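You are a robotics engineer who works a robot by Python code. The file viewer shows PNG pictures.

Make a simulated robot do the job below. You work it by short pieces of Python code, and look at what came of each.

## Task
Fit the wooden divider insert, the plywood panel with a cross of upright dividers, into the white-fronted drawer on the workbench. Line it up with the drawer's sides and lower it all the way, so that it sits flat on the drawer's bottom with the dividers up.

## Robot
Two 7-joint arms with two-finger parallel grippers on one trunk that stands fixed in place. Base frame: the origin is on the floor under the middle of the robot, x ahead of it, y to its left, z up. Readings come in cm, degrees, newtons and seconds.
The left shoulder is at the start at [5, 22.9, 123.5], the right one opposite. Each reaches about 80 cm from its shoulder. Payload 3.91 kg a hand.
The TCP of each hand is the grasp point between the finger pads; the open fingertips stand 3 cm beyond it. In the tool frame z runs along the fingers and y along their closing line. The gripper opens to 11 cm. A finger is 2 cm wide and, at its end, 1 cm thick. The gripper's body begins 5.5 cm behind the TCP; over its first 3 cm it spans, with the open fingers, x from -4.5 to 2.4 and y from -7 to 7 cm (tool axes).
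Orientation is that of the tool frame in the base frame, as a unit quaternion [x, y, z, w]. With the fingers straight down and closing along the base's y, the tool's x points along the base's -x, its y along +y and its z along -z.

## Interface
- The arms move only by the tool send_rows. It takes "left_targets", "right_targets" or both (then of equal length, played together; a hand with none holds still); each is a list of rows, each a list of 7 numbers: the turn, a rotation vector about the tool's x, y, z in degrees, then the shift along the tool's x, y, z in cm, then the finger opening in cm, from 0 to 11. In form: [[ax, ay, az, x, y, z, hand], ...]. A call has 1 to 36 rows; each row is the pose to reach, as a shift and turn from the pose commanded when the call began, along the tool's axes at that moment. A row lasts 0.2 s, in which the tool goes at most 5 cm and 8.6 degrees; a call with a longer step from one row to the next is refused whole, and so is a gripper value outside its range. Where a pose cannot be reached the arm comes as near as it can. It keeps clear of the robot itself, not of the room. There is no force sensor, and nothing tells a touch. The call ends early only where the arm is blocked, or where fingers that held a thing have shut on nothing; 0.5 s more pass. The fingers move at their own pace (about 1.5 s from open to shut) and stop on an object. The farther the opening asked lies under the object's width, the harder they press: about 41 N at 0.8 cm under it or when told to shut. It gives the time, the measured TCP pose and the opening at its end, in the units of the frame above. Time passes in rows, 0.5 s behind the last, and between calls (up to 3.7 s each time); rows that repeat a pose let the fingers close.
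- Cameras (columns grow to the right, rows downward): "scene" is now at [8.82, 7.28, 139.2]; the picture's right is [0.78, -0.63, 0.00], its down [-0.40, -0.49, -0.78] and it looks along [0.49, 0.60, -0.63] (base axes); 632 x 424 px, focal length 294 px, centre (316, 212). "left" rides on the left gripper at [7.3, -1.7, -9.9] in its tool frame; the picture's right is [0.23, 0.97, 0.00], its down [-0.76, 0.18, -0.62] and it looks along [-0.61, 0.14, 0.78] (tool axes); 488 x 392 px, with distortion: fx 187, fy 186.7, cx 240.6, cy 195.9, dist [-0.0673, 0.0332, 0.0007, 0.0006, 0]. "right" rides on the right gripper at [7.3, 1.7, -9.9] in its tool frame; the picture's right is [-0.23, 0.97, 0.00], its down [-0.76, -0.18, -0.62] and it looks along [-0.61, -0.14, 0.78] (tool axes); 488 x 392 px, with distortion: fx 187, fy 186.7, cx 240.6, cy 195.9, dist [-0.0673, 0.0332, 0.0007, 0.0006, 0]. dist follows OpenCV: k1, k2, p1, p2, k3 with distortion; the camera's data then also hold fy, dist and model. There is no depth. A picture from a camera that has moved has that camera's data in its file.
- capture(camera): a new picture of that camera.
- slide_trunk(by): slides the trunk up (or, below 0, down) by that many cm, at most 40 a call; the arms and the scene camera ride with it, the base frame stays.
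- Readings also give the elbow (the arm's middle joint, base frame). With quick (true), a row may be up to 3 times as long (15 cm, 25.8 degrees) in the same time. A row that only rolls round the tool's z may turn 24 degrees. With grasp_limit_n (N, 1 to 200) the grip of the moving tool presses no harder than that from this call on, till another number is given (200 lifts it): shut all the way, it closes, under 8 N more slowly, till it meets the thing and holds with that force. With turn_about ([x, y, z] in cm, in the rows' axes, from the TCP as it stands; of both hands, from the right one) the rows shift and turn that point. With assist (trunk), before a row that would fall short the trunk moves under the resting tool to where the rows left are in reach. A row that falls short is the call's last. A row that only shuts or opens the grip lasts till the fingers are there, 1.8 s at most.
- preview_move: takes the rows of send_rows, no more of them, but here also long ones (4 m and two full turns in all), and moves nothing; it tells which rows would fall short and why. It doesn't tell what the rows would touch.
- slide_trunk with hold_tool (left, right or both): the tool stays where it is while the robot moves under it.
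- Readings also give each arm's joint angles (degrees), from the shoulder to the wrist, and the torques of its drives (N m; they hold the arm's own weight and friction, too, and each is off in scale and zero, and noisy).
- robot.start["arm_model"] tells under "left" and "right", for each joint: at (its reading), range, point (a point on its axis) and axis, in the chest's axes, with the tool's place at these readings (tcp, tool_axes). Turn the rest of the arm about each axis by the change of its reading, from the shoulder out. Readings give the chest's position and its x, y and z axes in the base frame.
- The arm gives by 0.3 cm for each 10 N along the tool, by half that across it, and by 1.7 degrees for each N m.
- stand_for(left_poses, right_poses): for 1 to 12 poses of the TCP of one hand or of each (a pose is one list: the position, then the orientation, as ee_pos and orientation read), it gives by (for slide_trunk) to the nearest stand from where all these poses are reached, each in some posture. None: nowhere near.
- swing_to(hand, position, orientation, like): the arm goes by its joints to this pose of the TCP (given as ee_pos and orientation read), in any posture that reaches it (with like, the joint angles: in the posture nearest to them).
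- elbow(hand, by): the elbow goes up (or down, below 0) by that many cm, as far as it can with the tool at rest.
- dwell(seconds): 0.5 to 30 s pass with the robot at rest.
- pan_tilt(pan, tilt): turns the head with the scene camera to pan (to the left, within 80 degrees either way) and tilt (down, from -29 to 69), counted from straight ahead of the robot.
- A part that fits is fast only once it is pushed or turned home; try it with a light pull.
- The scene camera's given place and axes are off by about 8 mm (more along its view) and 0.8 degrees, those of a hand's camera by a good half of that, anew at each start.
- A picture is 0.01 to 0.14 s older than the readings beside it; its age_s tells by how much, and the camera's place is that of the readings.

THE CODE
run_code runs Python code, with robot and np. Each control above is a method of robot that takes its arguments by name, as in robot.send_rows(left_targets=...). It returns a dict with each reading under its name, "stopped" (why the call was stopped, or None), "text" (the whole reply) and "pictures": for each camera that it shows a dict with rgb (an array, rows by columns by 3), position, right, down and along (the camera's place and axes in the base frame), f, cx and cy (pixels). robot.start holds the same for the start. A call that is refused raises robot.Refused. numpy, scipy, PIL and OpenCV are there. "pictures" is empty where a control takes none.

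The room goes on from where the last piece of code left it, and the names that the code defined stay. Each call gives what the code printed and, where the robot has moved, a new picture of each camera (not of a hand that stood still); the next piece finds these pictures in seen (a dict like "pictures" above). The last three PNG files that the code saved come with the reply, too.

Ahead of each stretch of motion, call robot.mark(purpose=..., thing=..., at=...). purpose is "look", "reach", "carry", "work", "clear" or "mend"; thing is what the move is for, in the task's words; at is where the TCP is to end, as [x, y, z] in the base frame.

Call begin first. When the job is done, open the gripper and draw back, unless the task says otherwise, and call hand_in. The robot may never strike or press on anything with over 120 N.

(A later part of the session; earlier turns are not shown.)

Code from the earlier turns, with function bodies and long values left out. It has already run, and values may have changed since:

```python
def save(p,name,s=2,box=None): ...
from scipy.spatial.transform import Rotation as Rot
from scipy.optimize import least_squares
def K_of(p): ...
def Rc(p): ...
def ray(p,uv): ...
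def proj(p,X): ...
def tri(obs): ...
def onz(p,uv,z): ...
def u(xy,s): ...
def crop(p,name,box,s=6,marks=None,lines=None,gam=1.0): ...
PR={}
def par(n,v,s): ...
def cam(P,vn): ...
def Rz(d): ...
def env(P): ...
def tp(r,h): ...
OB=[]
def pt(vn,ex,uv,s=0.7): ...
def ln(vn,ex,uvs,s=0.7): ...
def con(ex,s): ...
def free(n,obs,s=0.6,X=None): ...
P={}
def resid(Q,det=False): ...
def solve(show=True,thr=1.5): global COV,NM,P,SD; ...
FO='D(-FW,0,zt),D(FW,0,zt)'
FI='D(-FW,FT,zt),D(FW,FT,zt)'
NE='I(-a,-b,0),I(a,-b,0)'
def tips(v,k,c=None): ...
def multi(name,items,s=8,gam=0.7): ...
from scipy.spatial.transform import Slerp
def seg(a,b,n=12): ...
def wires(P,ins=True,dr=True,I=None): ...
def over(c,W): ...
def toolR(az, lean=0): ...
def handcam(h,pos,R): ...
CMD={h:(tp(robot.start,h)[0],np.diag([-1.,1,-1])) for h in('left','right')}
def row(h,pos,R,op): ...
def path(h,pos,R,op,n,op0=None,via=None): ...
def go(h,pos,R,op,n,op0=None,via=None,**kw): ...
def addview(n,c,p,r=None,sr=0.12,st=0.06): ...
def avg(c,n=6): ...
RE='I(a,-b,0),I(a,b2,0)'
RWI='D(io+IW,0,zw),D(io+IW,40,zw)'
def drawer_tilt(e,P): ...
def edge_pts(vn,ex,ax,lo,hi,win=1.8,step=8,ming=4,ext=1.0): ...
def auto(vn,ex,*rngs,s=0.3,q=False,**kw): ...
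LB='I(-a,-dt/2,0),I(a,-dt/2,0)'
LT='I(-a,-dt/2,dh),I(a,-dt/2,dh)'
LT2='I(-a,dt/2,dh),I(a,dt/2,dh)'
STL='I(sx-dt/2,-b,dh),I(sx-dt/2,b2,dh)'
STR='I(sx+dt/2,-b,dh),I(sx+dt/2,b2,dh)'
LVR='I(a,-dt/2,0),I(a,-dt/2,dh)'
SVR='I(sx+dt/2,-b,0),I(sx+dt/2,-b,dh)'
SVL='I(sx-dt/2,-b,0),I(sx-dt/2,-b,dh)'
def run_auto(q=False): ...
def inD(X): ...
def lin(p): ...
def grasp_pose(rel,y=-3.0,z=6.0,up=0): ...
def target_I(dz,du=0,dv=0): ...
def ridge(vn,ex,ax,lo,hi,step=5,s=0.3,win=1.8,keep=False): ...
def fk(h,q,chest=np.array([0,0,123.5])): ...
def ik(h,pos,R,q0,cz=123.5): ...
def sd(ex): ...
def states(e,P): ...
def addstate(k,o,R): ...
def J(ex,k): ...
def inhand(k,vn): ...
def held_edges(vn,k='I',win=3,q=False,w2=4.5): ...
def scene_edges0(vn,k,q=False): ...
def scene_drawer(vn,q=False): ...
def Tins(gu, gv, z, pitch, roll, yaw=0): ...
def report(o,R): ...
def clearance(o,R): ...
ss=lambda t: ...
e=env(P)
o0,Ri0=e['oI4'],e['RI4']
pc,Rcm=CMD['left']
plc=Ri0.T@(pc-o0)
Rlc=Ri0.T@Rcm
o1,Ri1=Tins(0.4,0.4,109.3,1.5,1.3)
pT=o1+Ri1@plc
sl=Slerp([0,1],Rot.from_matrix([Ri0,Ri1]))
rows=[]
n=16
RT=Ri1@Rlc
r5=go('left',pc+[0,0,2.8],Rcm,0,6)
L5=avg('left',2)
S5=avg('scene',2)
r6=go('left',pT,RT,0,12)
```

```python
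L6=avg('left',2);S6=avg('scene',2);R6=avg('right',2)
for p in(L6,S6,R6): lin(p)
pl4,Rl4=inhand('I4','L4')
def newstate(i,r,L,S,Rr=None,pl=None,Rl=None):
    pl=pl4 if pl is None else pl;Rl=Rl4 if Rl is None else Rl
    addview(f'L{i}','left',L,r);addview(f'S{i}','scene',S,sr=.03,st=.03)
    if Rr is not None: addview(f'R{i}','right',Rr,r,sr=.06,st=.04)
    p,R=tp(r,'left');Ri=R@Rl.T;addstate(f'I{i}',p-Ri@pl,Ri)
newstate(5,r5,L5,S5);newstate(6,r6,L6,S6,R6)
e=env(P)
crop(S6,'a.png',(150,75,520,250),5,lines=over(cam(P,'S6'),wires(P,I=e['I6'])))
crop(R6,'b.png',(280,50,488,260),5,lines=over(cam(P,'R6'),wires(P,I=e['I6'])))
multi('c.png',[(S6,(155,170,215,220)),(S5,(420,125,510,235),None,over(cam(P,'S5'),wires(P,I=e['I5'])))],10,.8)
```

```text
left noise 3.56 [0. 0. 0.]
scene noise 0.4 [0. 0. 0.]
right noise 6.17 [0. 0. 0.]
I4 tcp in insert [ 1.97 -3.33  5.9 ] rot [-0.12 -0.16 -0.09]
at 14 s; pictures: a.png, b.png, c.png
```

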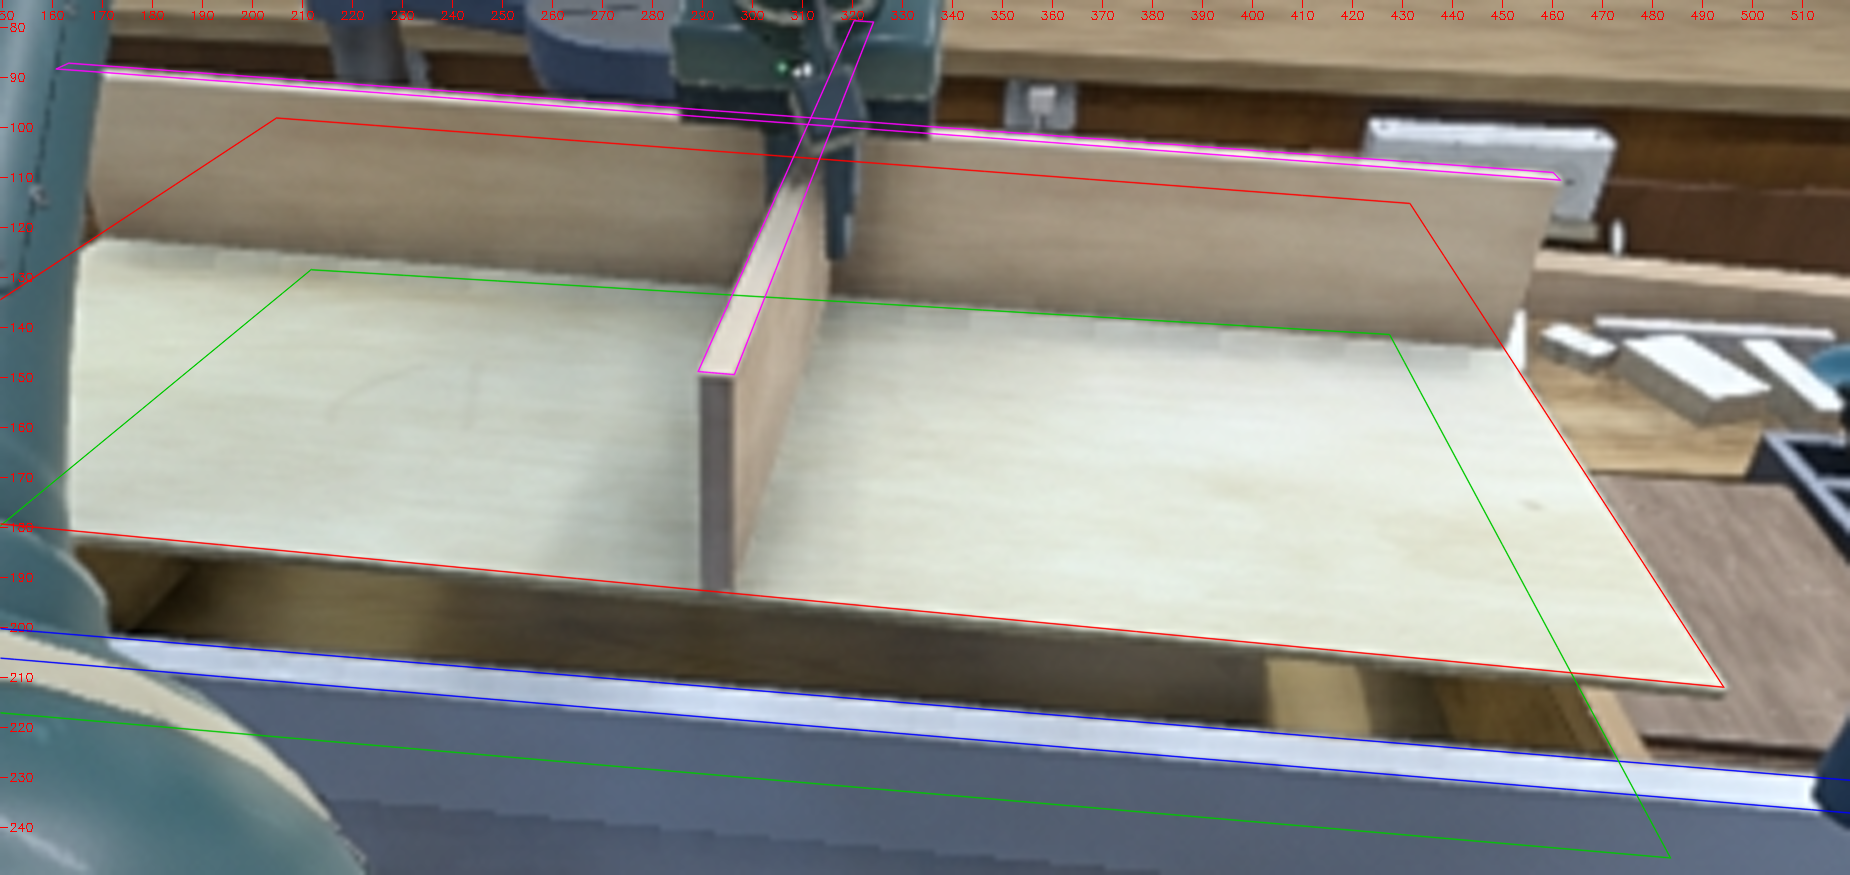

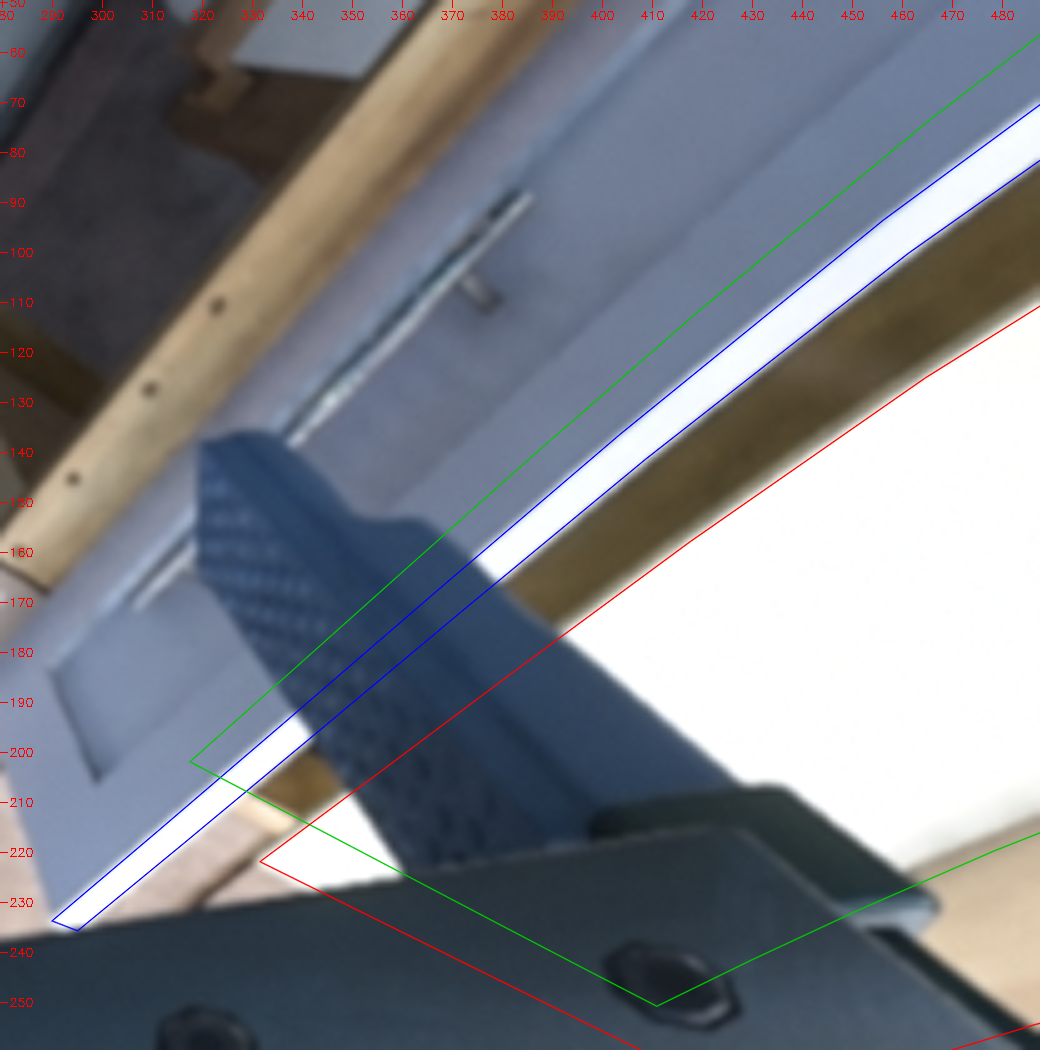

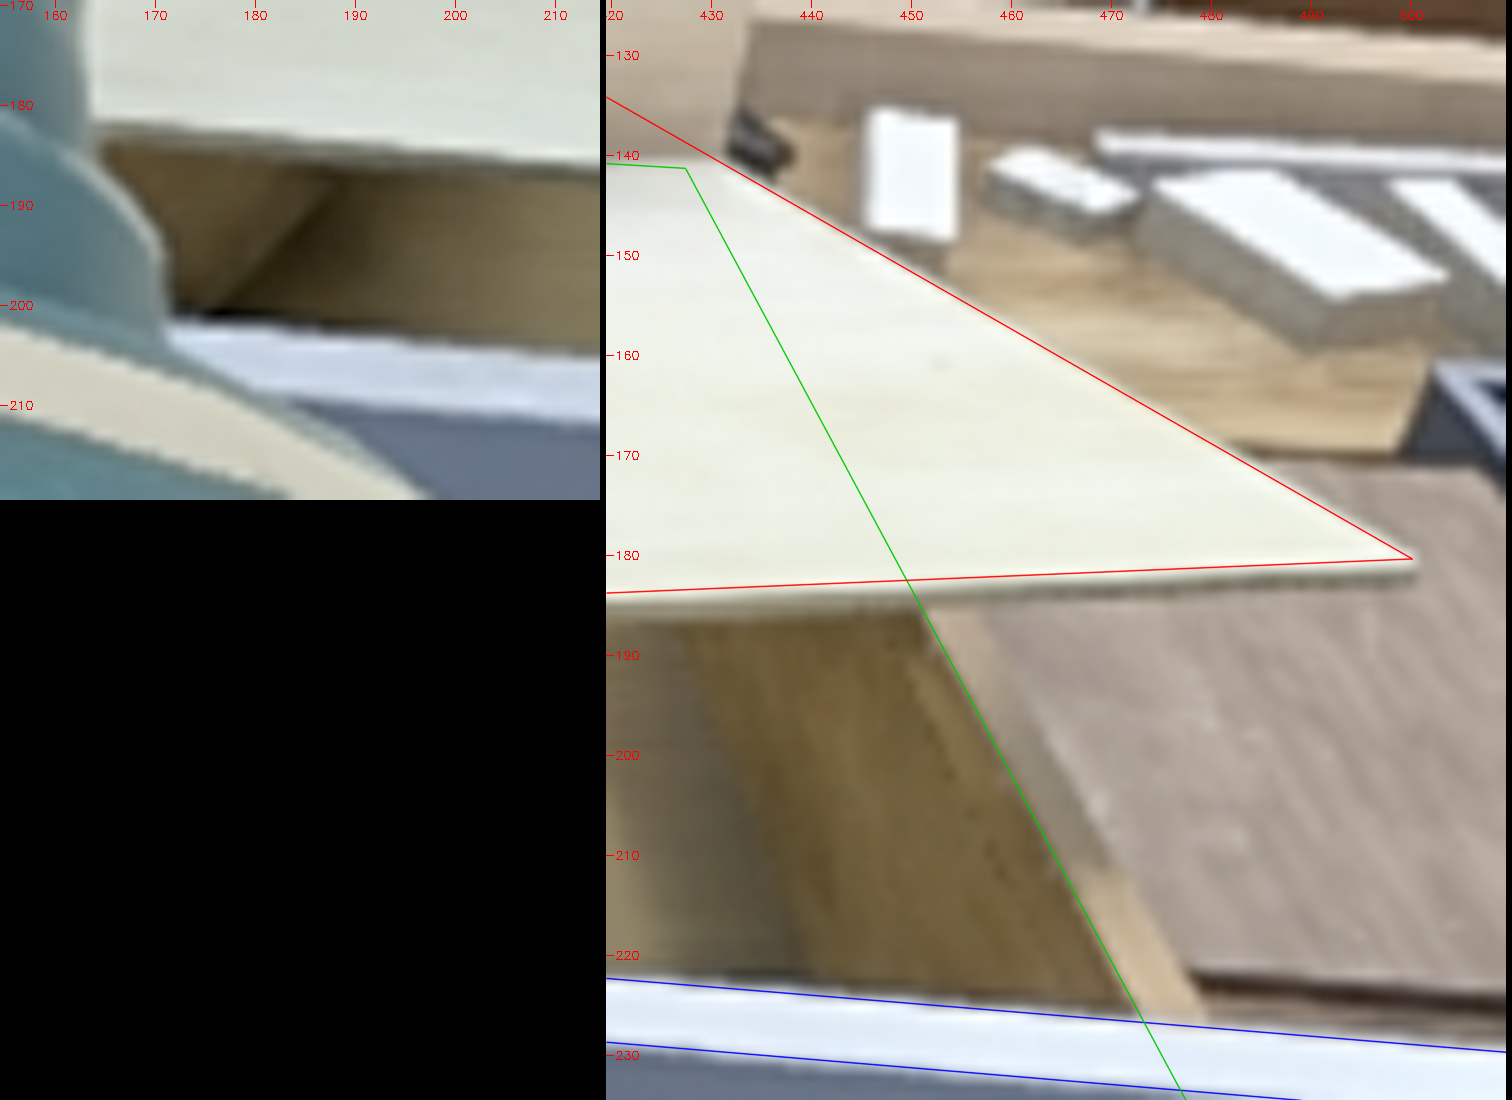

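```python
import time
def scene_edges1(vn,k,q=True,ymax=None):
    e=env(P);c=cam(P,vn);g=P;f=lambda *x:proj(c,e[k](*x))[0]
    a,b,dh,sx=g['a'],g['b'],g['dh'],g['sx']
    fi=proj(c,[e['D'](-g['FW'],g['FT'],g['zt']),e['D'](g['FW'],g['FT'],g['zt'])]);yf=lambda x:np.interp(x,fi[:,0],fi[:,1])
    nr=f(a,-b,0);rb=f(a,-.6,0);rt=f(a,-.6,dh);st=f(sx,-b,dh);sb=f(sx,-b,0);cr=f(sx,-12,dh);lb=f(-a,-.6,0)
    if nr[1]<yf(nr[0])-4: auto(vn,J(NE,k),('x',180,284),('x',302,nr[0]-5),step=25,q=q)
    auto(vn,J(RE,k),('y',rb[1]+6,min(nr[1],yf(nr[0]))-3),q=q);auto(vn,J(LB,k),('x',XL,292),('x',325,rb[0]-4),step=24,q=q)
    auto(vn,J(LT2,k),('x',XL+8,280),('x',342,min(418,rt[0]-4)),step=24,s=.5,q=q);auto(vn,J(LT,k),('x',XL+8,280),('x',342,rt[0]-4),step=24,s=.5,q=q,win=1)
    auto(vn,J(STL,k),('y',cr[1]+6,st[1]-2),q=q);auto(vn,J(STR,k),('y',cr[1]+6,st[1]-2),q=q);auto(vn,J(LVR,k),('y',rt[1]+3,rb[1]-3),q=q,s=.4);auto(vn,J(SVL,k),('y',st[1]+3,min(sb[1],yf(sb[0]))-3),step=10,q=q)
    auto(vn,J('I(sx-3,-b,dh),I(sx+3,-b,dh)',k),('x',st[0]-1.5,st[0]+1.5),q=q)
XL=176
scene_edges1('S6','I6',False);scene_drawer('S6',True);held_edges('L6','I6',q=True);held_edges('L4','I4',q=True)
auto('R6',FO,('x',295,334),('x',382,484),step=14);auto('R6',FI,('x',305,338),('x',386,484),step=14);auto('R6',J(NE,'I6'),('x',341,348),('x',395,484),step=12,s=.5);auto('R6',J(RE,'I6'),('x',334,339),s=.5)
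for n,q_ in dict(s1=(323.1,110.7),s2=(309.6,127.3),s3=(294.2,145.3)).items(): pt('R6',f'F("{n}")',q_,.4)
auto('S5',J(NE,'I5'),('x',205,326),('x',342,495),step=25,q=True);auto('S5',J(RE,'I5'),('x',456,495),q=True);auto('S5',J(LB,'I5'),('x',220,288),('x',350,425),step=24,q=True);auto('S5',J(LT2,'I5'),('x',232,288),('x',345,405),step=24,s=.5,q=True);auto('S5',J(SVR,'I5'),('y',150,185),q=True)
scene_drawer('S5',True);held_edges('L5','I5',q=True);auto('S5',RWI,('y',189,223))
ln('S6','D(io-IW,0,zf),D(io-IW,40,zf)',[(176.5,200),(187.5,188.5)],.7);ln('S5','D(io+IW,0,zf),D(io+IW,40,zf)',[(427.5,188),(440,221)],.8)
t0=time.time();solve(thr=1.5);print(time.time()-t0)
for i in(4,5,6): inhand(f'I{i}',f'L{i}')
e=env(P);report(e['oI6'],e['RI6']);sd('2*(IW-a)');sd('v1-v0-b-b2');sd('(RD.T@(I6(a,-b,0)-oD))[0]-io-IW');sd('(RD.T@(I6(0,-b,0)-oD))[1]-v0');sd('I6_yaw-dyaw')
print({k:round(float(v),2) for k,v in P.items() if k[:3] in('L5_','L6_','S6_','R6_')})
```

```text
S6 I6(-a,-b,0),I6(a,-b,0) [0.5 0.6 0.5 0.5 0.5 0.4 0.5 0.4 0.4 0.4 0.4] 111
S6 I6(a,-b,0),I6(a,b2,0) [-0.2 -0.3 -0.3 -0.3 -0.4 -0.3 -0.4] 91
S6 I6(-a,-dt/2,0),I6(a,-dt/2,0) [0.6 0.6 0.5 0.5 0.5 0.4 0.4 0.4 0.3 0.2] 41
S6 I6(-a,dt/2,dh),I6(a,dt/2,dh) [0.6 0.6 0.5 0.4 0.3 0.2 0.2] 123
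S6 I6(-a,-dt/2,dh),I6(a,-dt/2,dh) [-0.8 -0.8 -0.8  0.5] 118
S6 I6(sx-dt/2,-b,dh),I6(sx-dt/2,b2,dh) [-0.1 -0.2 -0.2] 86
S6 I6(sx+dt/2,-b,dh),I6(sx+dt/2,b2,dh) [-0.3 -0.1 -0.1] 43
S6 I6(a,-dt/2,0),I6(a,-dt/2,dh) [-0.3 -0.1] 31
S6 I6(sx-dt/2,-b,0),I6(sx-dt/2,-b,dh) [-0.1 -0.1 -0.   0.1] 45
S6 I6(sx-3,-b,dh),I6(sx+3,-b,dh) [0.4] 119
R6 D(-FW,0,zt),D(FW,0,zt) [-0.3 -0.3 -0.2 -0.   0.1  0.   0.1  0.2  0.2  0.2] 91
R6 D(-FW,FT,zt),D(FW,FT,zt) [0.6 0.4 0.3 0.3 0.3 0.3 0.3 0.4 0.4] 108
R6 I6(-a,-b,0),I6(a,-b,0) [-0.5 -0.4 -0.5 -0.4 -0.4 -0.4 -0.3 -0.3] 101
R6 I6(a,-b,0),I6(a,b2,0) [0.9] 60
S5 D(io+IW,0,zw),D(io+IW,40,zw) [-0.1 -0.2 -0.2 -0.1] 26
cost 88.1 1172
scene_r0=0.82±0.06  scene_t0=1.67±0.06  scene_r1=0.03±0.08  scene_t1=-0.48±0.16  scene_r2=-0.91±0.08  scene_t2=-1.42±0.13  left_r0=-0.16±0.09  left_t0=-0.24±0.05  left_r1=0.32±0.09  left_t1=0.13±0.13  left_r2=0.27±0.09  left_t2=1.09±0.15  right_r0=0.01±0.12  right_t0=0.05±0.06  right_r1=-0.04±0.11  right_t1=-0.06±0.13  right_r2=0.09±0.09  right_t2=1.25±0.16  dx=31.94±0.09  dy=37.38±0.09  dyaw=-44.96±0.09  FW=42.59±0.10  zb=86.45±0.27  zt=107.84±0.20  FT=1.86±0.01  rs=5.49±0.08  IW=36.62±0.09  io=-3.40±0.08  v0=3.21±0.03  v1=55.19±0.12  zw=102.74±0.23  WT=1.27±0.03  zf=92.06±0.30  ix=53.41±0.08  iy=65.00±0.10  iz=103.04±0.20  iyaw=-29.82±0.08  irx=-8.77±0.07  iry=2.42±0.08  a=36.50±0.06  b=29.50±0.05  b2=22.22±0.07  pt=0.49±0.03  dh=8.36±0.02  dt=1.19±0.01  sx=1.78±0.04  ftx=0.97±0.03  ftz=2.95±0.19  fty=5.57±0.03  gx=2.32±0.04  gz=-6.44±0.19  gy1=4.63±0.04  gy2=2.54±0.03  hx=2.29±0.06  hy=5.53±0.06  hz=-5.59±0.19  drx=-3.74±0.10  dry=0.01±0.08  zbench=86.47±0.28  I4_yaw=-29.82±0.11  I4_ry=2.43±0.10  I4_rx=-8.75±0.09  I5_yaw=-29.76±0.13  I5_ry=2.06±0.10  I5_rx=-8.89±0.10  I6_yaw=-44.76±0.11  I6_ry=1.35±0.09  I6_rx=-2.49±0.09
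L0 D(-FW+rs,0,zb+rs) [ 2.4 -0.3]
S0 T("R0",ftx,fty,ftz) [ 0.2 -1.9]
L3 I(sx+dt/2,-b,dh),I(sx+dt/2,b2,dh) [ 1.9 -0.8 -0.7 -0.5 -0.1]
L6 I6(sx-dt/2,-b,dh),I6(sx-dt/2,b2,dh) [-0.3  1.9 -0.3 -0.2 -0.1]
L6 I6(sx+dt/2,-b,dh),I6(sx+dt/2,b2,dh) [ 1.8 -0.8 -0.9 -0.6  0. ]
L4 I4(sx+dt/2,-b,dh),I4(sx+dt/2,b2,dh) [ 1.8 -0.9 -0.9 -0.6 -0.1]
L5 I5(sx-dt/2,-b,dh),I5(sx-dt/2,b2,dh) [-1.2 -2.2 -0.1]
18.6190185546875
I4 tcp in insert [ 1.96 -3.36  5.92] rot [-0.14 -0.18 -0.12]
I5 tcp in insert [ 1.93 -3.25  6.04] rot [ 0.1  -0.1  -0.06]
I6 tcp in insert [ 1.99 -3.2   5.92] rot [-0.07 -0.05 -0.09]
  yaw,roll,pitch [0.28 1.32 1.26]
   NR side gap 0.42  end gap 0.39  over rim 6.75
   NL side gap -0.17  end gap 0.03  over rim 8.44
   FR side gap 0.65  end gap -0.12  over rim 7.89
   FL side gap -0.40  end gap 0.24  over rim 9.57
2*(IW-a) 0.23 ± 0.16
v1-v0-b-b2 0.26 ± 0.09
(RD.T@(I6(a,-b,0)-oD))[0]-io-IW -0.41 ± 0.07
(RD.T@(I6(0,-b,0)-oD))[1]-v0 0.2 ± 0.07
I6_yaw-dyaw 0.2 ± 0.09
{'L5_r0': -0.08, 'L5_t0': -0.03, 'L5_r1': -0.03, 'L5_t1': -0.06, 'L5_r2': -0.08, 'L5_t2': -0.04, 'L6_r0': -0.0, 'L6_t0': -0.04, 'L6_r1': 0.08, 'L6_t1': -0.0, 'L6_r2': 0.06, 'L6_t2': -0.01, 'S6_r0': 0.01, 'S6_t0': -0.01, 'S6_r1': -0.0, 'S6_t1': -0.01, 'S6_r2': -0.0, 'S6_t2': 0.0, 'R6_r0': -0.0, 'R6_t0': 0.0, 'R6_r1': 0.0, 'R6_t1': -0.0, 'R6_r2': -0.01, 'R6_t2': 0.0}
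at 14 s; pictures: none, as the robot has not moved
```

```python
def cmd_for(k,o,R):
    e=env(P);M=R@e['R'+k].T;pc,Rc_=CMD['left'];return o+M@(pc-e['o'+k]),M@Rc_
p_,R_=cmd_for('I6',*Tins(0.3,0.3,P['zw']+0.5,1.5,1.3));print(p_)
robot.mark(purpose='carry',thing='wooden divider insert',at=[float(x) for x in cmd_for('I6',*Tins(0.12,0.13,P['zf'],0,0))[0]])
r7=go('left',p_,R_,0,9)
```

```text
[ 52.35324221  59.973562   108.98604458]
t: 16.7
left_ee_pos: [52.38, 60.07, 109.21]
left_orientation: [-0.371, 0.909, 0.08, 0.171]
left_opening: 1.2
left_joint angles: [-45.0, 124.8, 17.4, 66.9, -69.4, 55.7, -138.4]
left_joint torques: [19.52, 12.13, 7.59, -6.97, -1.11, -0.88, -0.12]
left_elbow: [19.09, 48.01, 134.99]
right_ee_pos: [29.0, 2.28, 130.92]
right_orientation: [0.0, 1.0, 0.0, 0.001]
right_opening: 11.02
right_joint angles: [131.7, 12.1, -82.8, 96.9, -47.1, 98.6, -89.1]
right_joint torques: [9.58, 2.17, 4.95, -4.14, -0.09, 0.02, -0.01]
right_elbow: [27.83, -27.62, 144.22]
left joints allow a turn about the tool's z of: [30.0, -330.0]
trunk travel left (down, up): [-45.5, 4.8]
chest position: [0.23, 0.08, 123.56]
chest axes: [[1.0, 0.0, -0.0015], [0.0, 1.0, -0.0017], [0.0015, 0.0017, 1.0]]
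head pan, tilt: [51.0, 39.2]
err [0.03 0.1  0.22] [-0.28  0.03 -0.03]
at 17 s; pictures: scene, left
```

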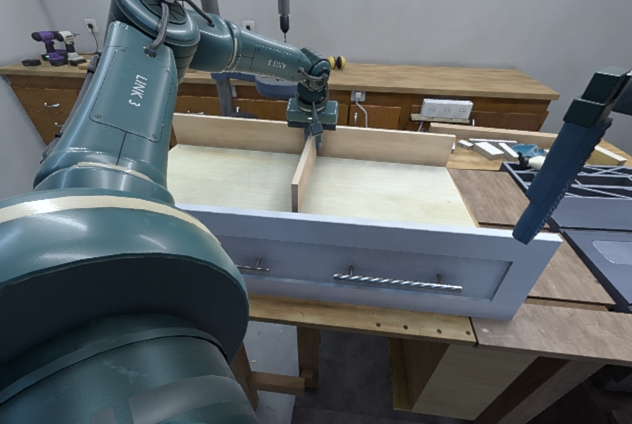

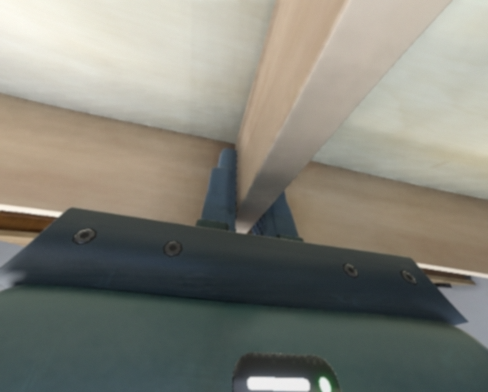

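```python
def solve_local(i):
    global OB
    vs=(f'L{i}',f'S{i}',f'R{i}');full=list(OB);OB[:]=[o for o in full if o[1] in vs]
    try:
        nm=[n for n in PR if n.split('_')[0] in vs+(f'I{i}',)];m=np.array([PR[n][0] for n in nm]);sg=np.array([PR[n][1] for n in nm])
        f=lambda x: np.concatenate(resid({**P,**dict(zip(nm,x))})+[(x-m)/sg])
        r=least_squares(f,np.array([P.get(n,PR[n][0]) for n in nm]),loss='soft_l1',f_scale=2,x_scale='jac');P.update(zip(nm,r.x));print('local cost',round(r.cost,1),len(r.fun))
    finally: OB[:]=full
def measure(i,r,prev,right=True):
    L=robot.capture(camera='left')['pictures']['left'];S=robot.capture(camera='scene')['pictures']['scene'];Rr=robot.capture(camera='right')['pictures']['right']
    for p in(L,S,Rr): lin(p)
    newstate(i,r,L,S,Rr,*inhand(f'I{prev}',f'L{prev}'));k=f'I{i}'
    e=env(P);print('from readings');report(e['o'+k],e['R'+k])
    for it in range(2):
        scene_edges1(f'S{i}',k);scene_drawer(f'S{i}',True);held_edges(f'L{i}',k,q=True)
        OB[:]=[o for o in OB if not(o[1]==f'S{i}' and o[2]==J(LT,k) and it==0)]
        solve_local(i)
    inhand(k,f'L{i}');e=env(P);report(e['o'+k],e['R'+k]);print({a:round(float(v),2) for a,v in P.items() if a.split('_')[0] in(f'L{i}',f'S{i}')})
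    return L,S,Rr
XL=184
L7,S7,R7=measure(7,r7,6)
e=env(P)
multi('a.png',[(S7,(430,125,500,240)),(S7,(430,125,500,240),None,over(cam(P,'S7'),wires(P,I=e['I7']))),(S7,(155,105,200,215),None,over(cam(P,'S7'),wires(P,I=e['I7'])))],10,1)
multi('b.png',[(R7,(310,185,370,240)),(R7,(310,185,370,240),None,over(cam(P,'R7'),wires(P,I=e['I7'])))],12,1)
```

```text
I6 tcp in insert [ 1.99 -3.2   5.92] rot [-0.07 -0.05 -0.09]
from readings
  yaw,roll,pitch [-0.27  1.12  1.56]
   NR side gap 0.55  end gap 0.34  over rim 0.65
   NL side gap -0.30  end gap 0.69  over rim 2.07
   FR side gap 0.28  end gap -0.06  over rim 2.05
   FL side gap -0.03  end gap -0.41  over rim 3.48
S7 I7(-a,-dt/2,dh),I7(a,-dt/2,dh) none
L7 I7(sx-dt/2,-b,dh),I7(sx-dt/2,b2,dh) none
local cost 7.5 103
L7 I7(sx-dt/2,-b,dh),I7(sx-dt/2,b2,dh) none
local cost 8.8 112
I7 tcp in insert [ 1.89 -3.1   5.91] rot [-0.18 -0.13 -0.18]
  yaw,roll,pitch [-0.21  1.21  1.64]
   NR side gap 0.36  end gap 0.29  over rim 0.49
   NL side gap -0.11  end gap 0.56  over rim 2.02
   FR side gap 0.14  end gap -0.01  over rim 1.97
   FL side gap 0.11  end gap -0.28  over rim 3.51
{'L7_r0': 0.03, 'L7_t0': -0.06, 'L7_r1': -0.03, 'L7_t1': -0.07, 'L7_r2': 0.02, 'L7_t2': 0.02, 'S7_r0': 0.01, 'S7_t0': -0.01, 'S7_r1': -0.01, 'S7_t1': -0.01, 'S7_r2': -0.0, 'S7_t2': -0.01}
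at 17 s; pictures: a.png, b.png
```

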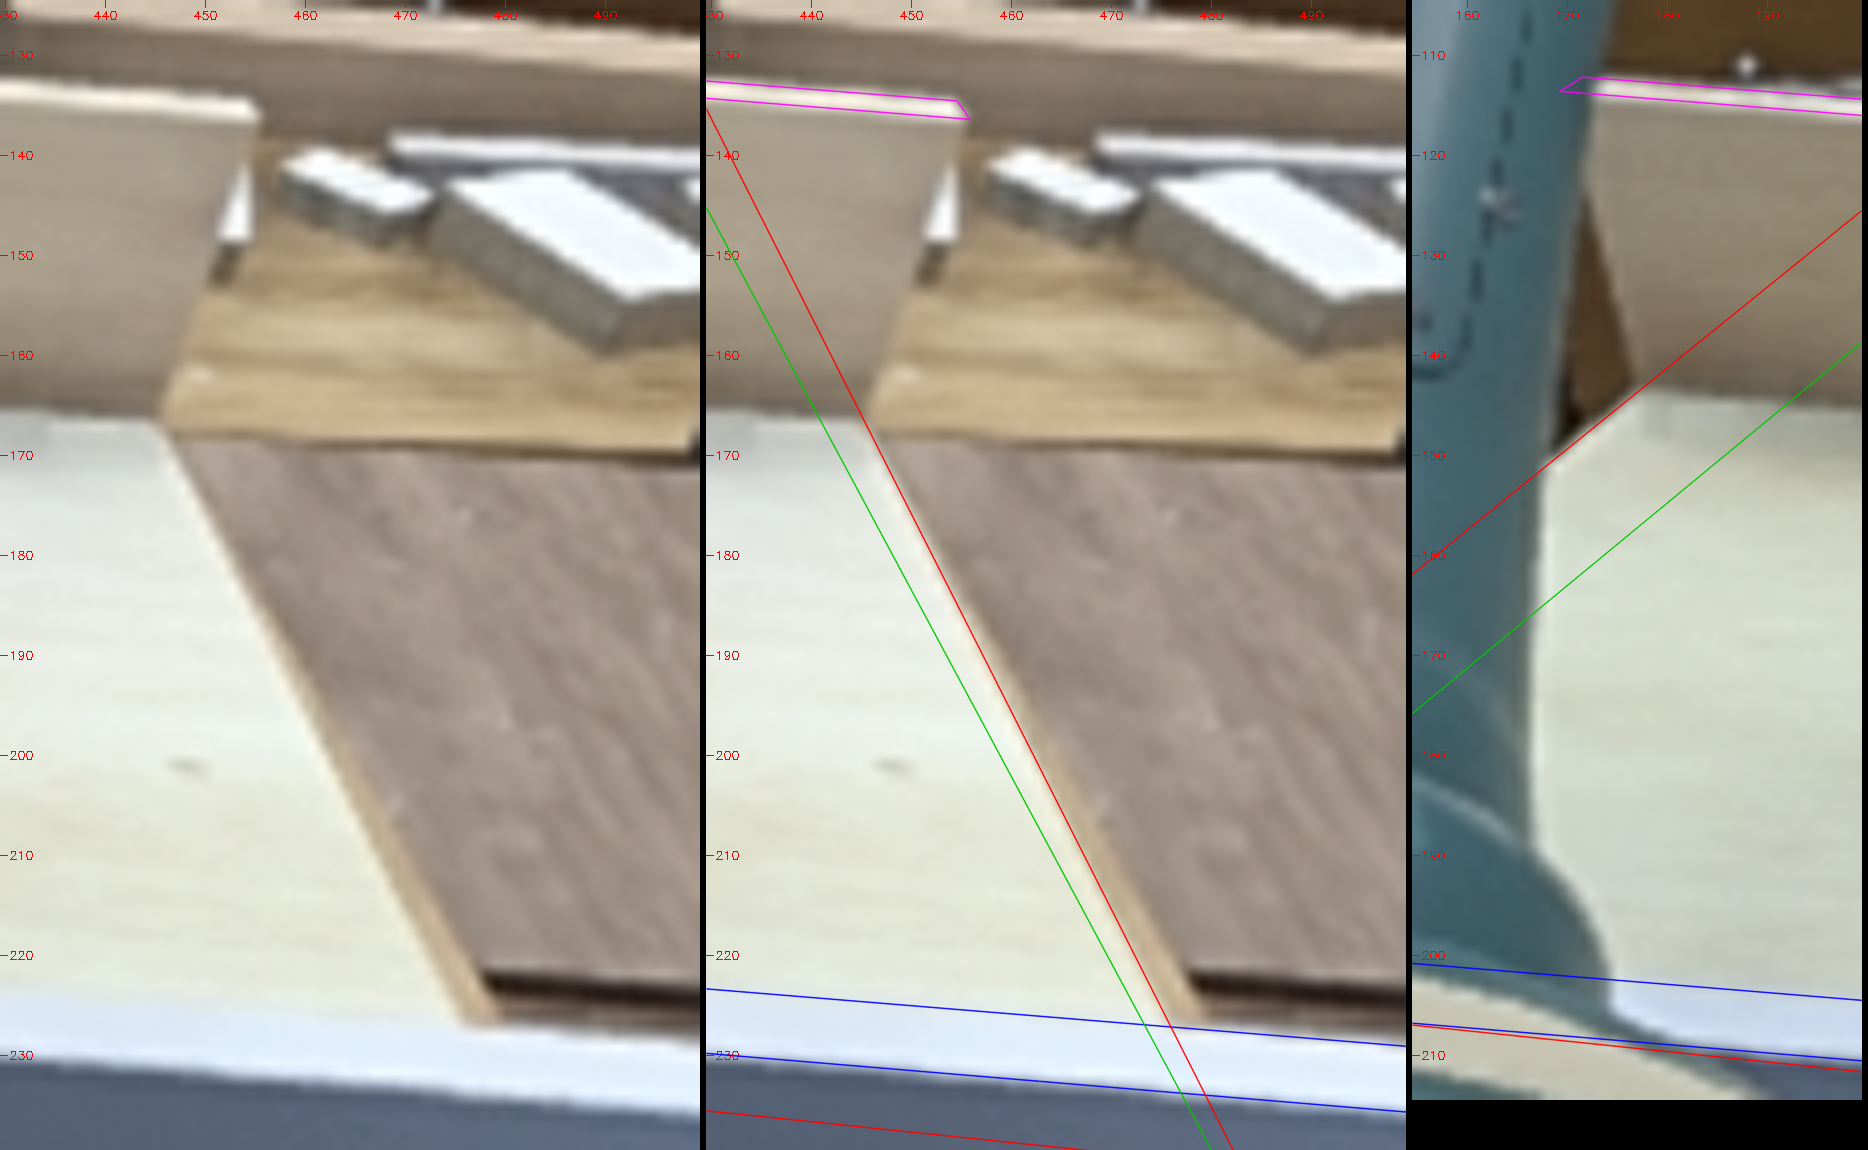

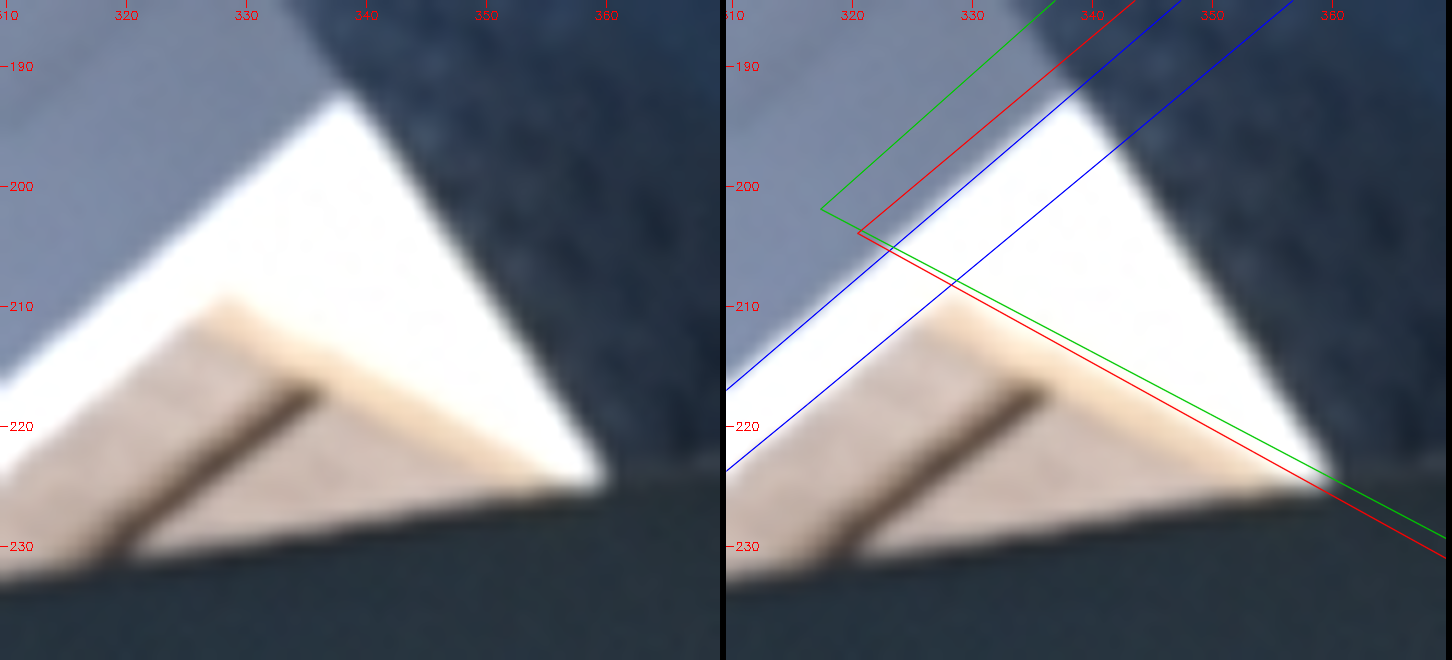

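```python
from scipy.interpolate import PchipInterpolator
def go_keys(k,keys,n):
    e=env(P);g=P;c=inD(e[k](g['a'],-g['b'],-g['pt']));y,ro,pi=Rot.from_matrix(e['RD'].T@e['R'+k]).as_euler('ZYX',degrees=True)
    K=np.array([[g['io']+g['IW']-c[0],c[1]-g['v0'],c[2]-g['zw'],pi,ro,y]]+keys);s=(K[0,2]-K[:,2])/(K[0,2]-K[-1,2]);f=PchipInterpolator(s,K);rows=[]
    for i in range(1,n+1):
        a=f(ss(i/n));a[2]+=g['zw'];p,R=cmd_for(k,*Tins(*a));rows.append([float(x) for x in row('left',p,R,0)])
    pv=robot.preview_move(left_targets=rows)['text'];print(pv)
    if 'every row' not in pv: return None
    r=robot.send_rows(left_targets=rows)
    if r['stopped'] is None: CMD['left']=(p,R)
    print(r['stopped']);print('\n'.join(l for l in r['text'].split('\n') if not l.startswith('right')))
    pm,Rm=tp(r,'left');print('err',(pm-p).round(2),np.degrees(Rot.from_matrix(Rm@R.T).as_rotvec()).round(2));return r
r8=go_keys('I7',[[0.22,0.25,-0.3,1.6,1.25,-0.05],[0.07,0.06,-1.1,1.6,1.25,-0.02]],6)
L8,S8,R8=measure(8,r8,7)
e=env(P)
multi('a.png',[(S8,(430,125,500,240)),(S8,(430,125,500,240),None,over(cam(P,'S8'),wires(P,I=e['I8']))),(R8,(310,185,370,240))],10,1)
```

```text
every row is in reach
None
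t: 18.5
left_ee_pos: [52.14, 59.37, 107.58]
left_orientation: [-0.374, 0.908, 0.081, 0.171]
left_opening: 1.2
left_joint angles: [-46.0, 124.7, 16.7, 68.8, -70.5, 53.5, -136.0]
left_joint torques: [20.39, 11.89, 7.81, -6.05, -1.06, -1.2, -0.19]
left_elbow: [19.39, 48.02, 134.68]
left joints allow a turn about the tool's z of: [30.0, -330.0]
trunk travel left (down, up): [-45.5, 4.8]
chest position: [0.2, 0.09, 123.56]
chest axes: [[1.0, 0.0, -0.0012], [0.0, 1.0, -0.0019], [0.0012, 0.0019, 1.0]]
head pan, tilt: [51.0, 39.2]
err [-0.05 -0.14  0.15] [-0.23 -0.05  0.16]
I7 tcp in insert [ 1.89 -3.1   5.91] rot [-0.18 -0.13 -0.18]
from readings
  yaw,roll,pitch [0.2  1.21 1.71]
   NR side gap -0.08  end gap -0.01  over rim -1.15
   NL side gap 0.33  end gap -0.26  over rim 0.39
   FR side gap 0.07  end gap 0.29  over rim 0.40
   FL side gap 0.18  end gap 0.55  over rim 1.94
local cost 7.8 107
local cost 8.4 116
I8 tcp in insert [ 1.93 -3.33  6.  ] rot [-0.23 -0.05 -0.02]
  yaw,roll,pitch [0.05 1.15 1.72]
   NR side gap 0.03  end gap 0.15  over rim -1.20
   NL side gap 0.22  end gap 0.09  over rim 0.26
   FR side gap 0.04  end gap 0.13  over rim 0.36
   FL side gap 0.21  end gap 0.19  over rim 1.82
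{'L8_r0': 0.04, 'L8_t0': 0.0, 'L8_r1': 0.02, 'L8_t1': 0.01, 'L8_r2': 0.01, 'L8_t2': 0.01, 'S8_r0': 0.01, 'S8_t0': -0.0, 'S8_r1': -0.01, 'S8_t1': -0.01, 'S8_r2': -0.0, 'S8_t2': 0.0}
at 18 s; pictures: scene, left
```

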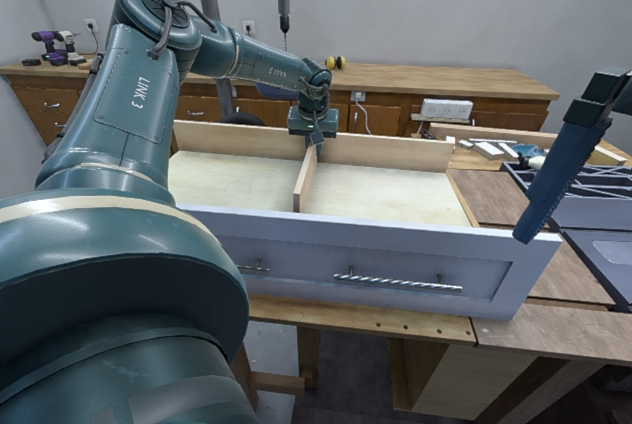

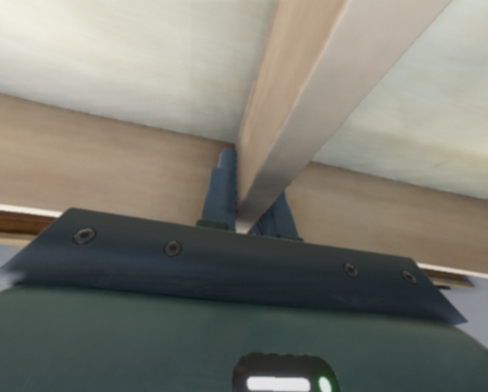

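```python
r9=go_keys('I8',[[0.06,0.11,-2.0,1.0,0.7,0.02],[0.10,0.12,-3.0,0.1,0.05,0.0]],9)
L9,S9,R9=measure(9,r9,8)
e=env(P)
multi('a.png',[(S9,(425,125,495,240)),(S9,(425,125,495,240),None,over(cam(P,'S9'),wires(P,I=e['I9']))),(S9,(155,105,205,215))],10,1)
```

```text
every row is in reach
None
t: 20.5
left_ee_pos: [52.07, 59.64, 104.47]
left_orientation: [-0.376, 0.91, 0.068, 0.16]
left_opening: 1.2
left_joint angles: [-50.9, 123.8, 18.2, 67.2, -68.3, 51.1, -137.5]
left_joint torques: [20.12, 11.14, 6.98, -6.35, -1.12, -0.94, -0.02]
left_elbow: [20.02, 48.71, 133.22]
left joints allow a turn about the tool's z of: [30.0, -330.0]
trunk travel left (down, up): [-45.5, 4.8]
chest position: [0.23, 0.08, 123.56]
chest axes: [[1.0, 0.0, -0.0015], [0.0, 1.0, -0.0017], [0.0015, 0.0017, 1.0]]
head pan, tilt: [51.0, 39.2]
err [0.03 0.   0.25] [-0.19  0.19  0.08]
I8 tcp in insert [ 1.93 -3.33  6.  ] rot [-0.23 -0.05 -0.02]
from readings
  yaw,roll,pitch [-0.07  0.24  0.  ]
   NR side gap 0.19  end gap 0.20  over rim -2.96
   NL side gap 0.04  end gap 0.29  over rim -2.65
   FR side gap 0.13  end gap 0.06  over rim -2.96
   FL side gap 0.11  end gap -0.03  over rim -2.65
local cost 5.3 105
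local cost 12.4 109
I9 tcp in insert [ 2.02 -3.09  6.06] rot [-0.1  -0.09 -0.15]
  yaw,roll,pitch [ 0.07  0.24 -0.15]
   NR side gap 0.14  end gap 0.07  over rim -2.90
   NL side gap 0.10  end gap -0.02  over rim -2.60
   FR side gap 0.20  end gap 0.19  over rim -3.04
   FL side gap 0.03  end gap 0.28  over rim -2.73
{'L9_r0': 0.03, 'L9_t0': -0.08, 'L9_r1': -0.0, 'L9_t1': 0.05, 'L9_r2': -0.04, 'L9_t2': 0.0, 'S9_r0': 0.0, 'S9_t0': -0.01, 'S9_r1': -0.01, 'S9_t1': -0.01, 'S9_r2': -0.0, 'S9_t2': -0.0}
at 21 s; pictures: scene, left, a.png
```

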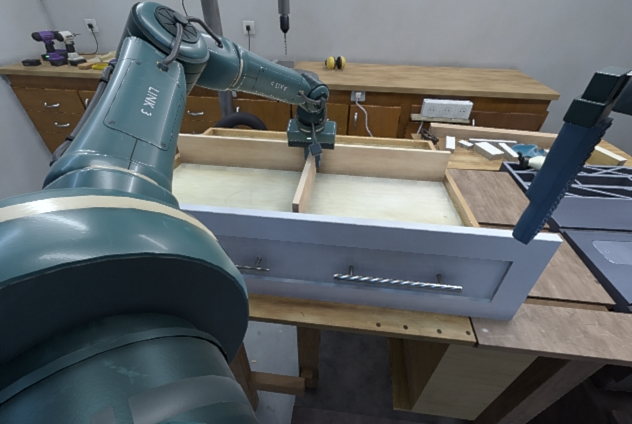

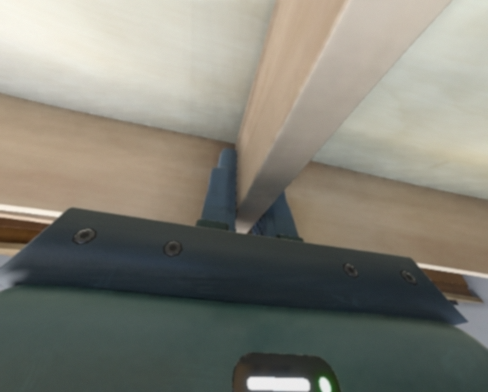

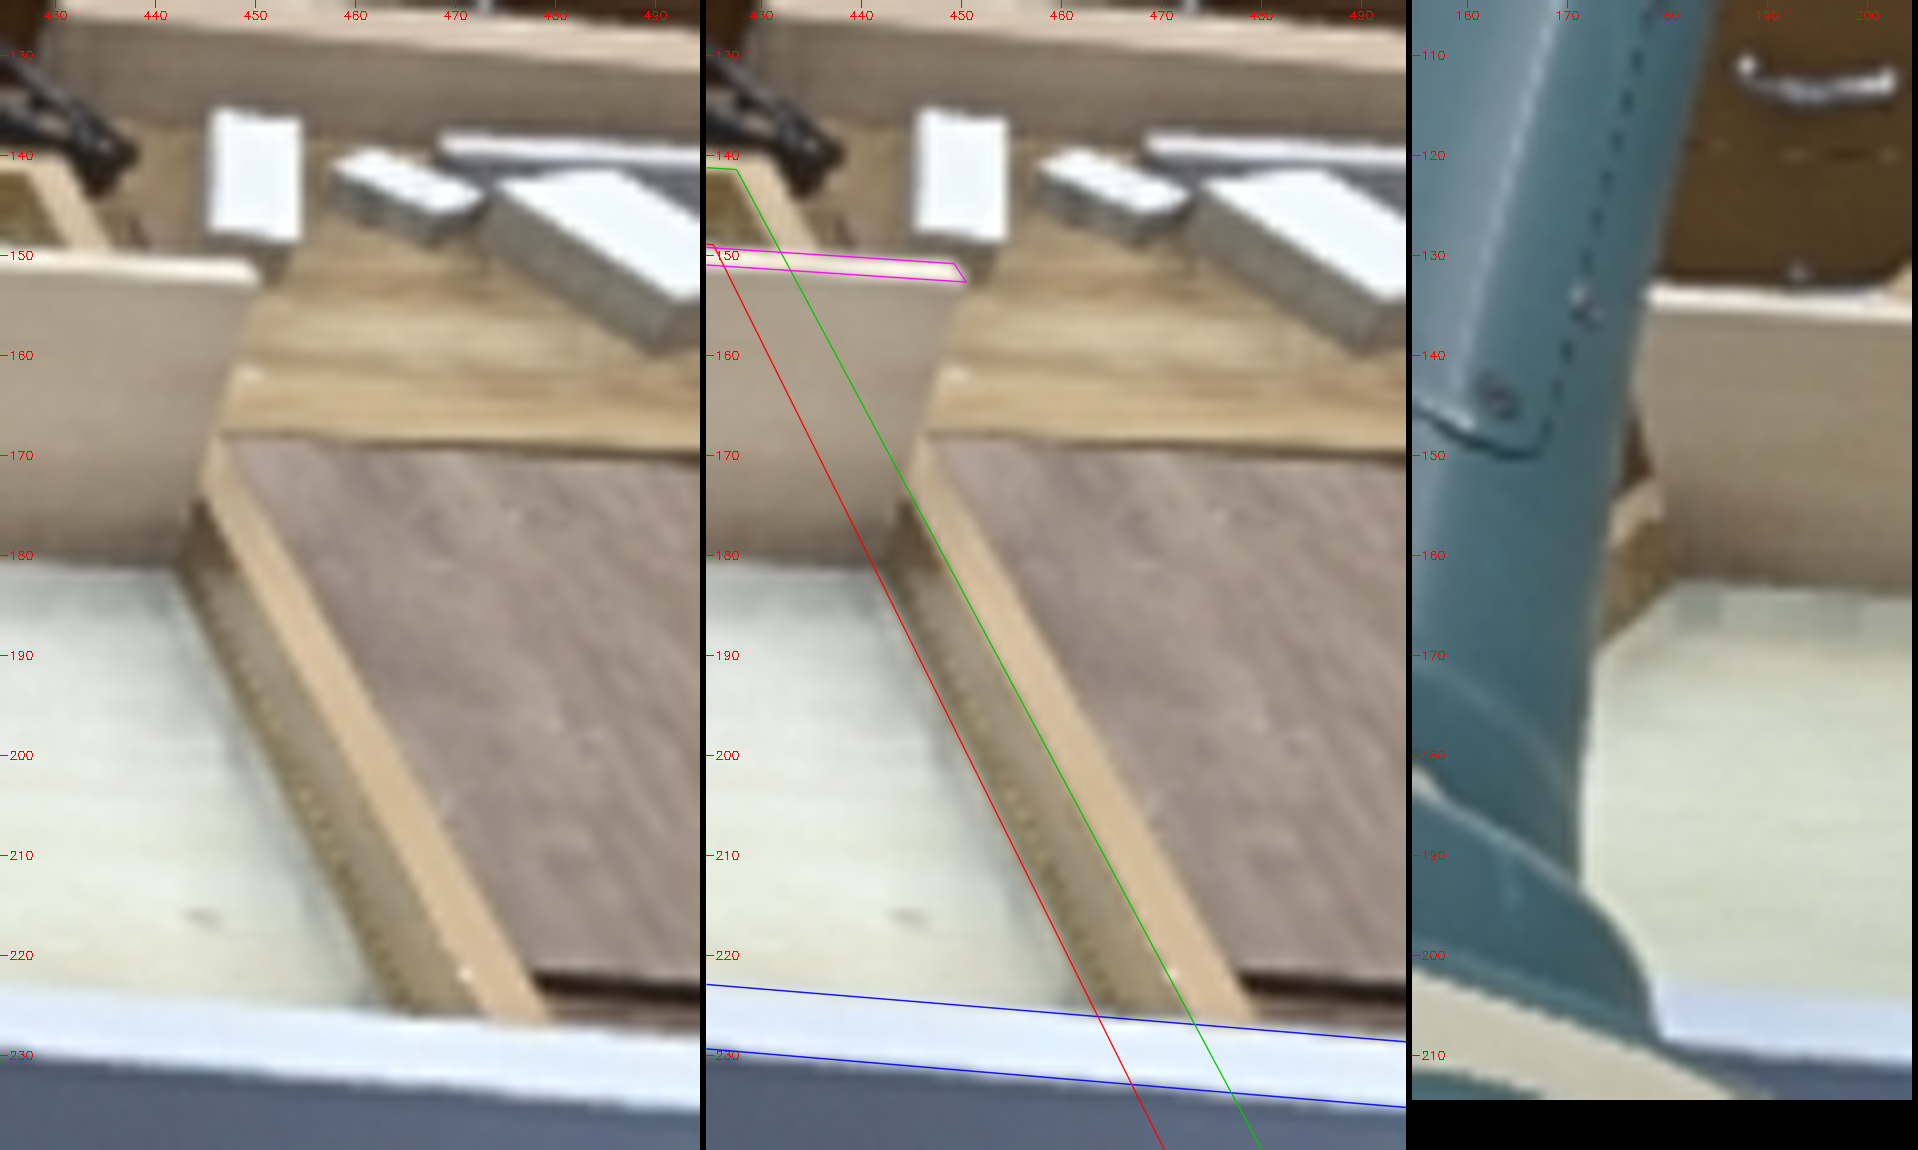

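```python
r10=go_keys('I9',[[0.12,0.13,-5.0,0.0,0.05,0.0],[0.12,0.13,-10.85,0.0,0.0,0.0]],13)
```

```text
every row is in reach
None
t: 23.3
left_ee_pos: [51.85, 59.2, 96.79]
left_orientation: [-0.377, 0.909, 0.067, 0.163]
left_opening: 1.2
left_joint angles: [-62.9, 124.8, 19.3, 66.0, -67.9, 40.9, -134.6]
left_joint torques: [17.66, 8.29, 6.53, -5.15, -0.29, -1.1, -0.16]
left_elbow: [22.32, 47.99, 130.01]
left joints allow a turn about the tool's z of: [40.0, -340.0]
trunk travel left (down, up): [-45.5, 4.8]
chest position: [0.06, 0.23, 123.46]
chest axes: [[1.0, 0.0, -0.0007], [0.0, 1.0, -0.0016], [0.0007, 0.0016, 1.0]]
head pan, tilt: [51.0, 39.2]
err [ 0.11 -0.11  0.58] [-0.11  0.09  0.25]
at 23 s; pictures: scene, left
```

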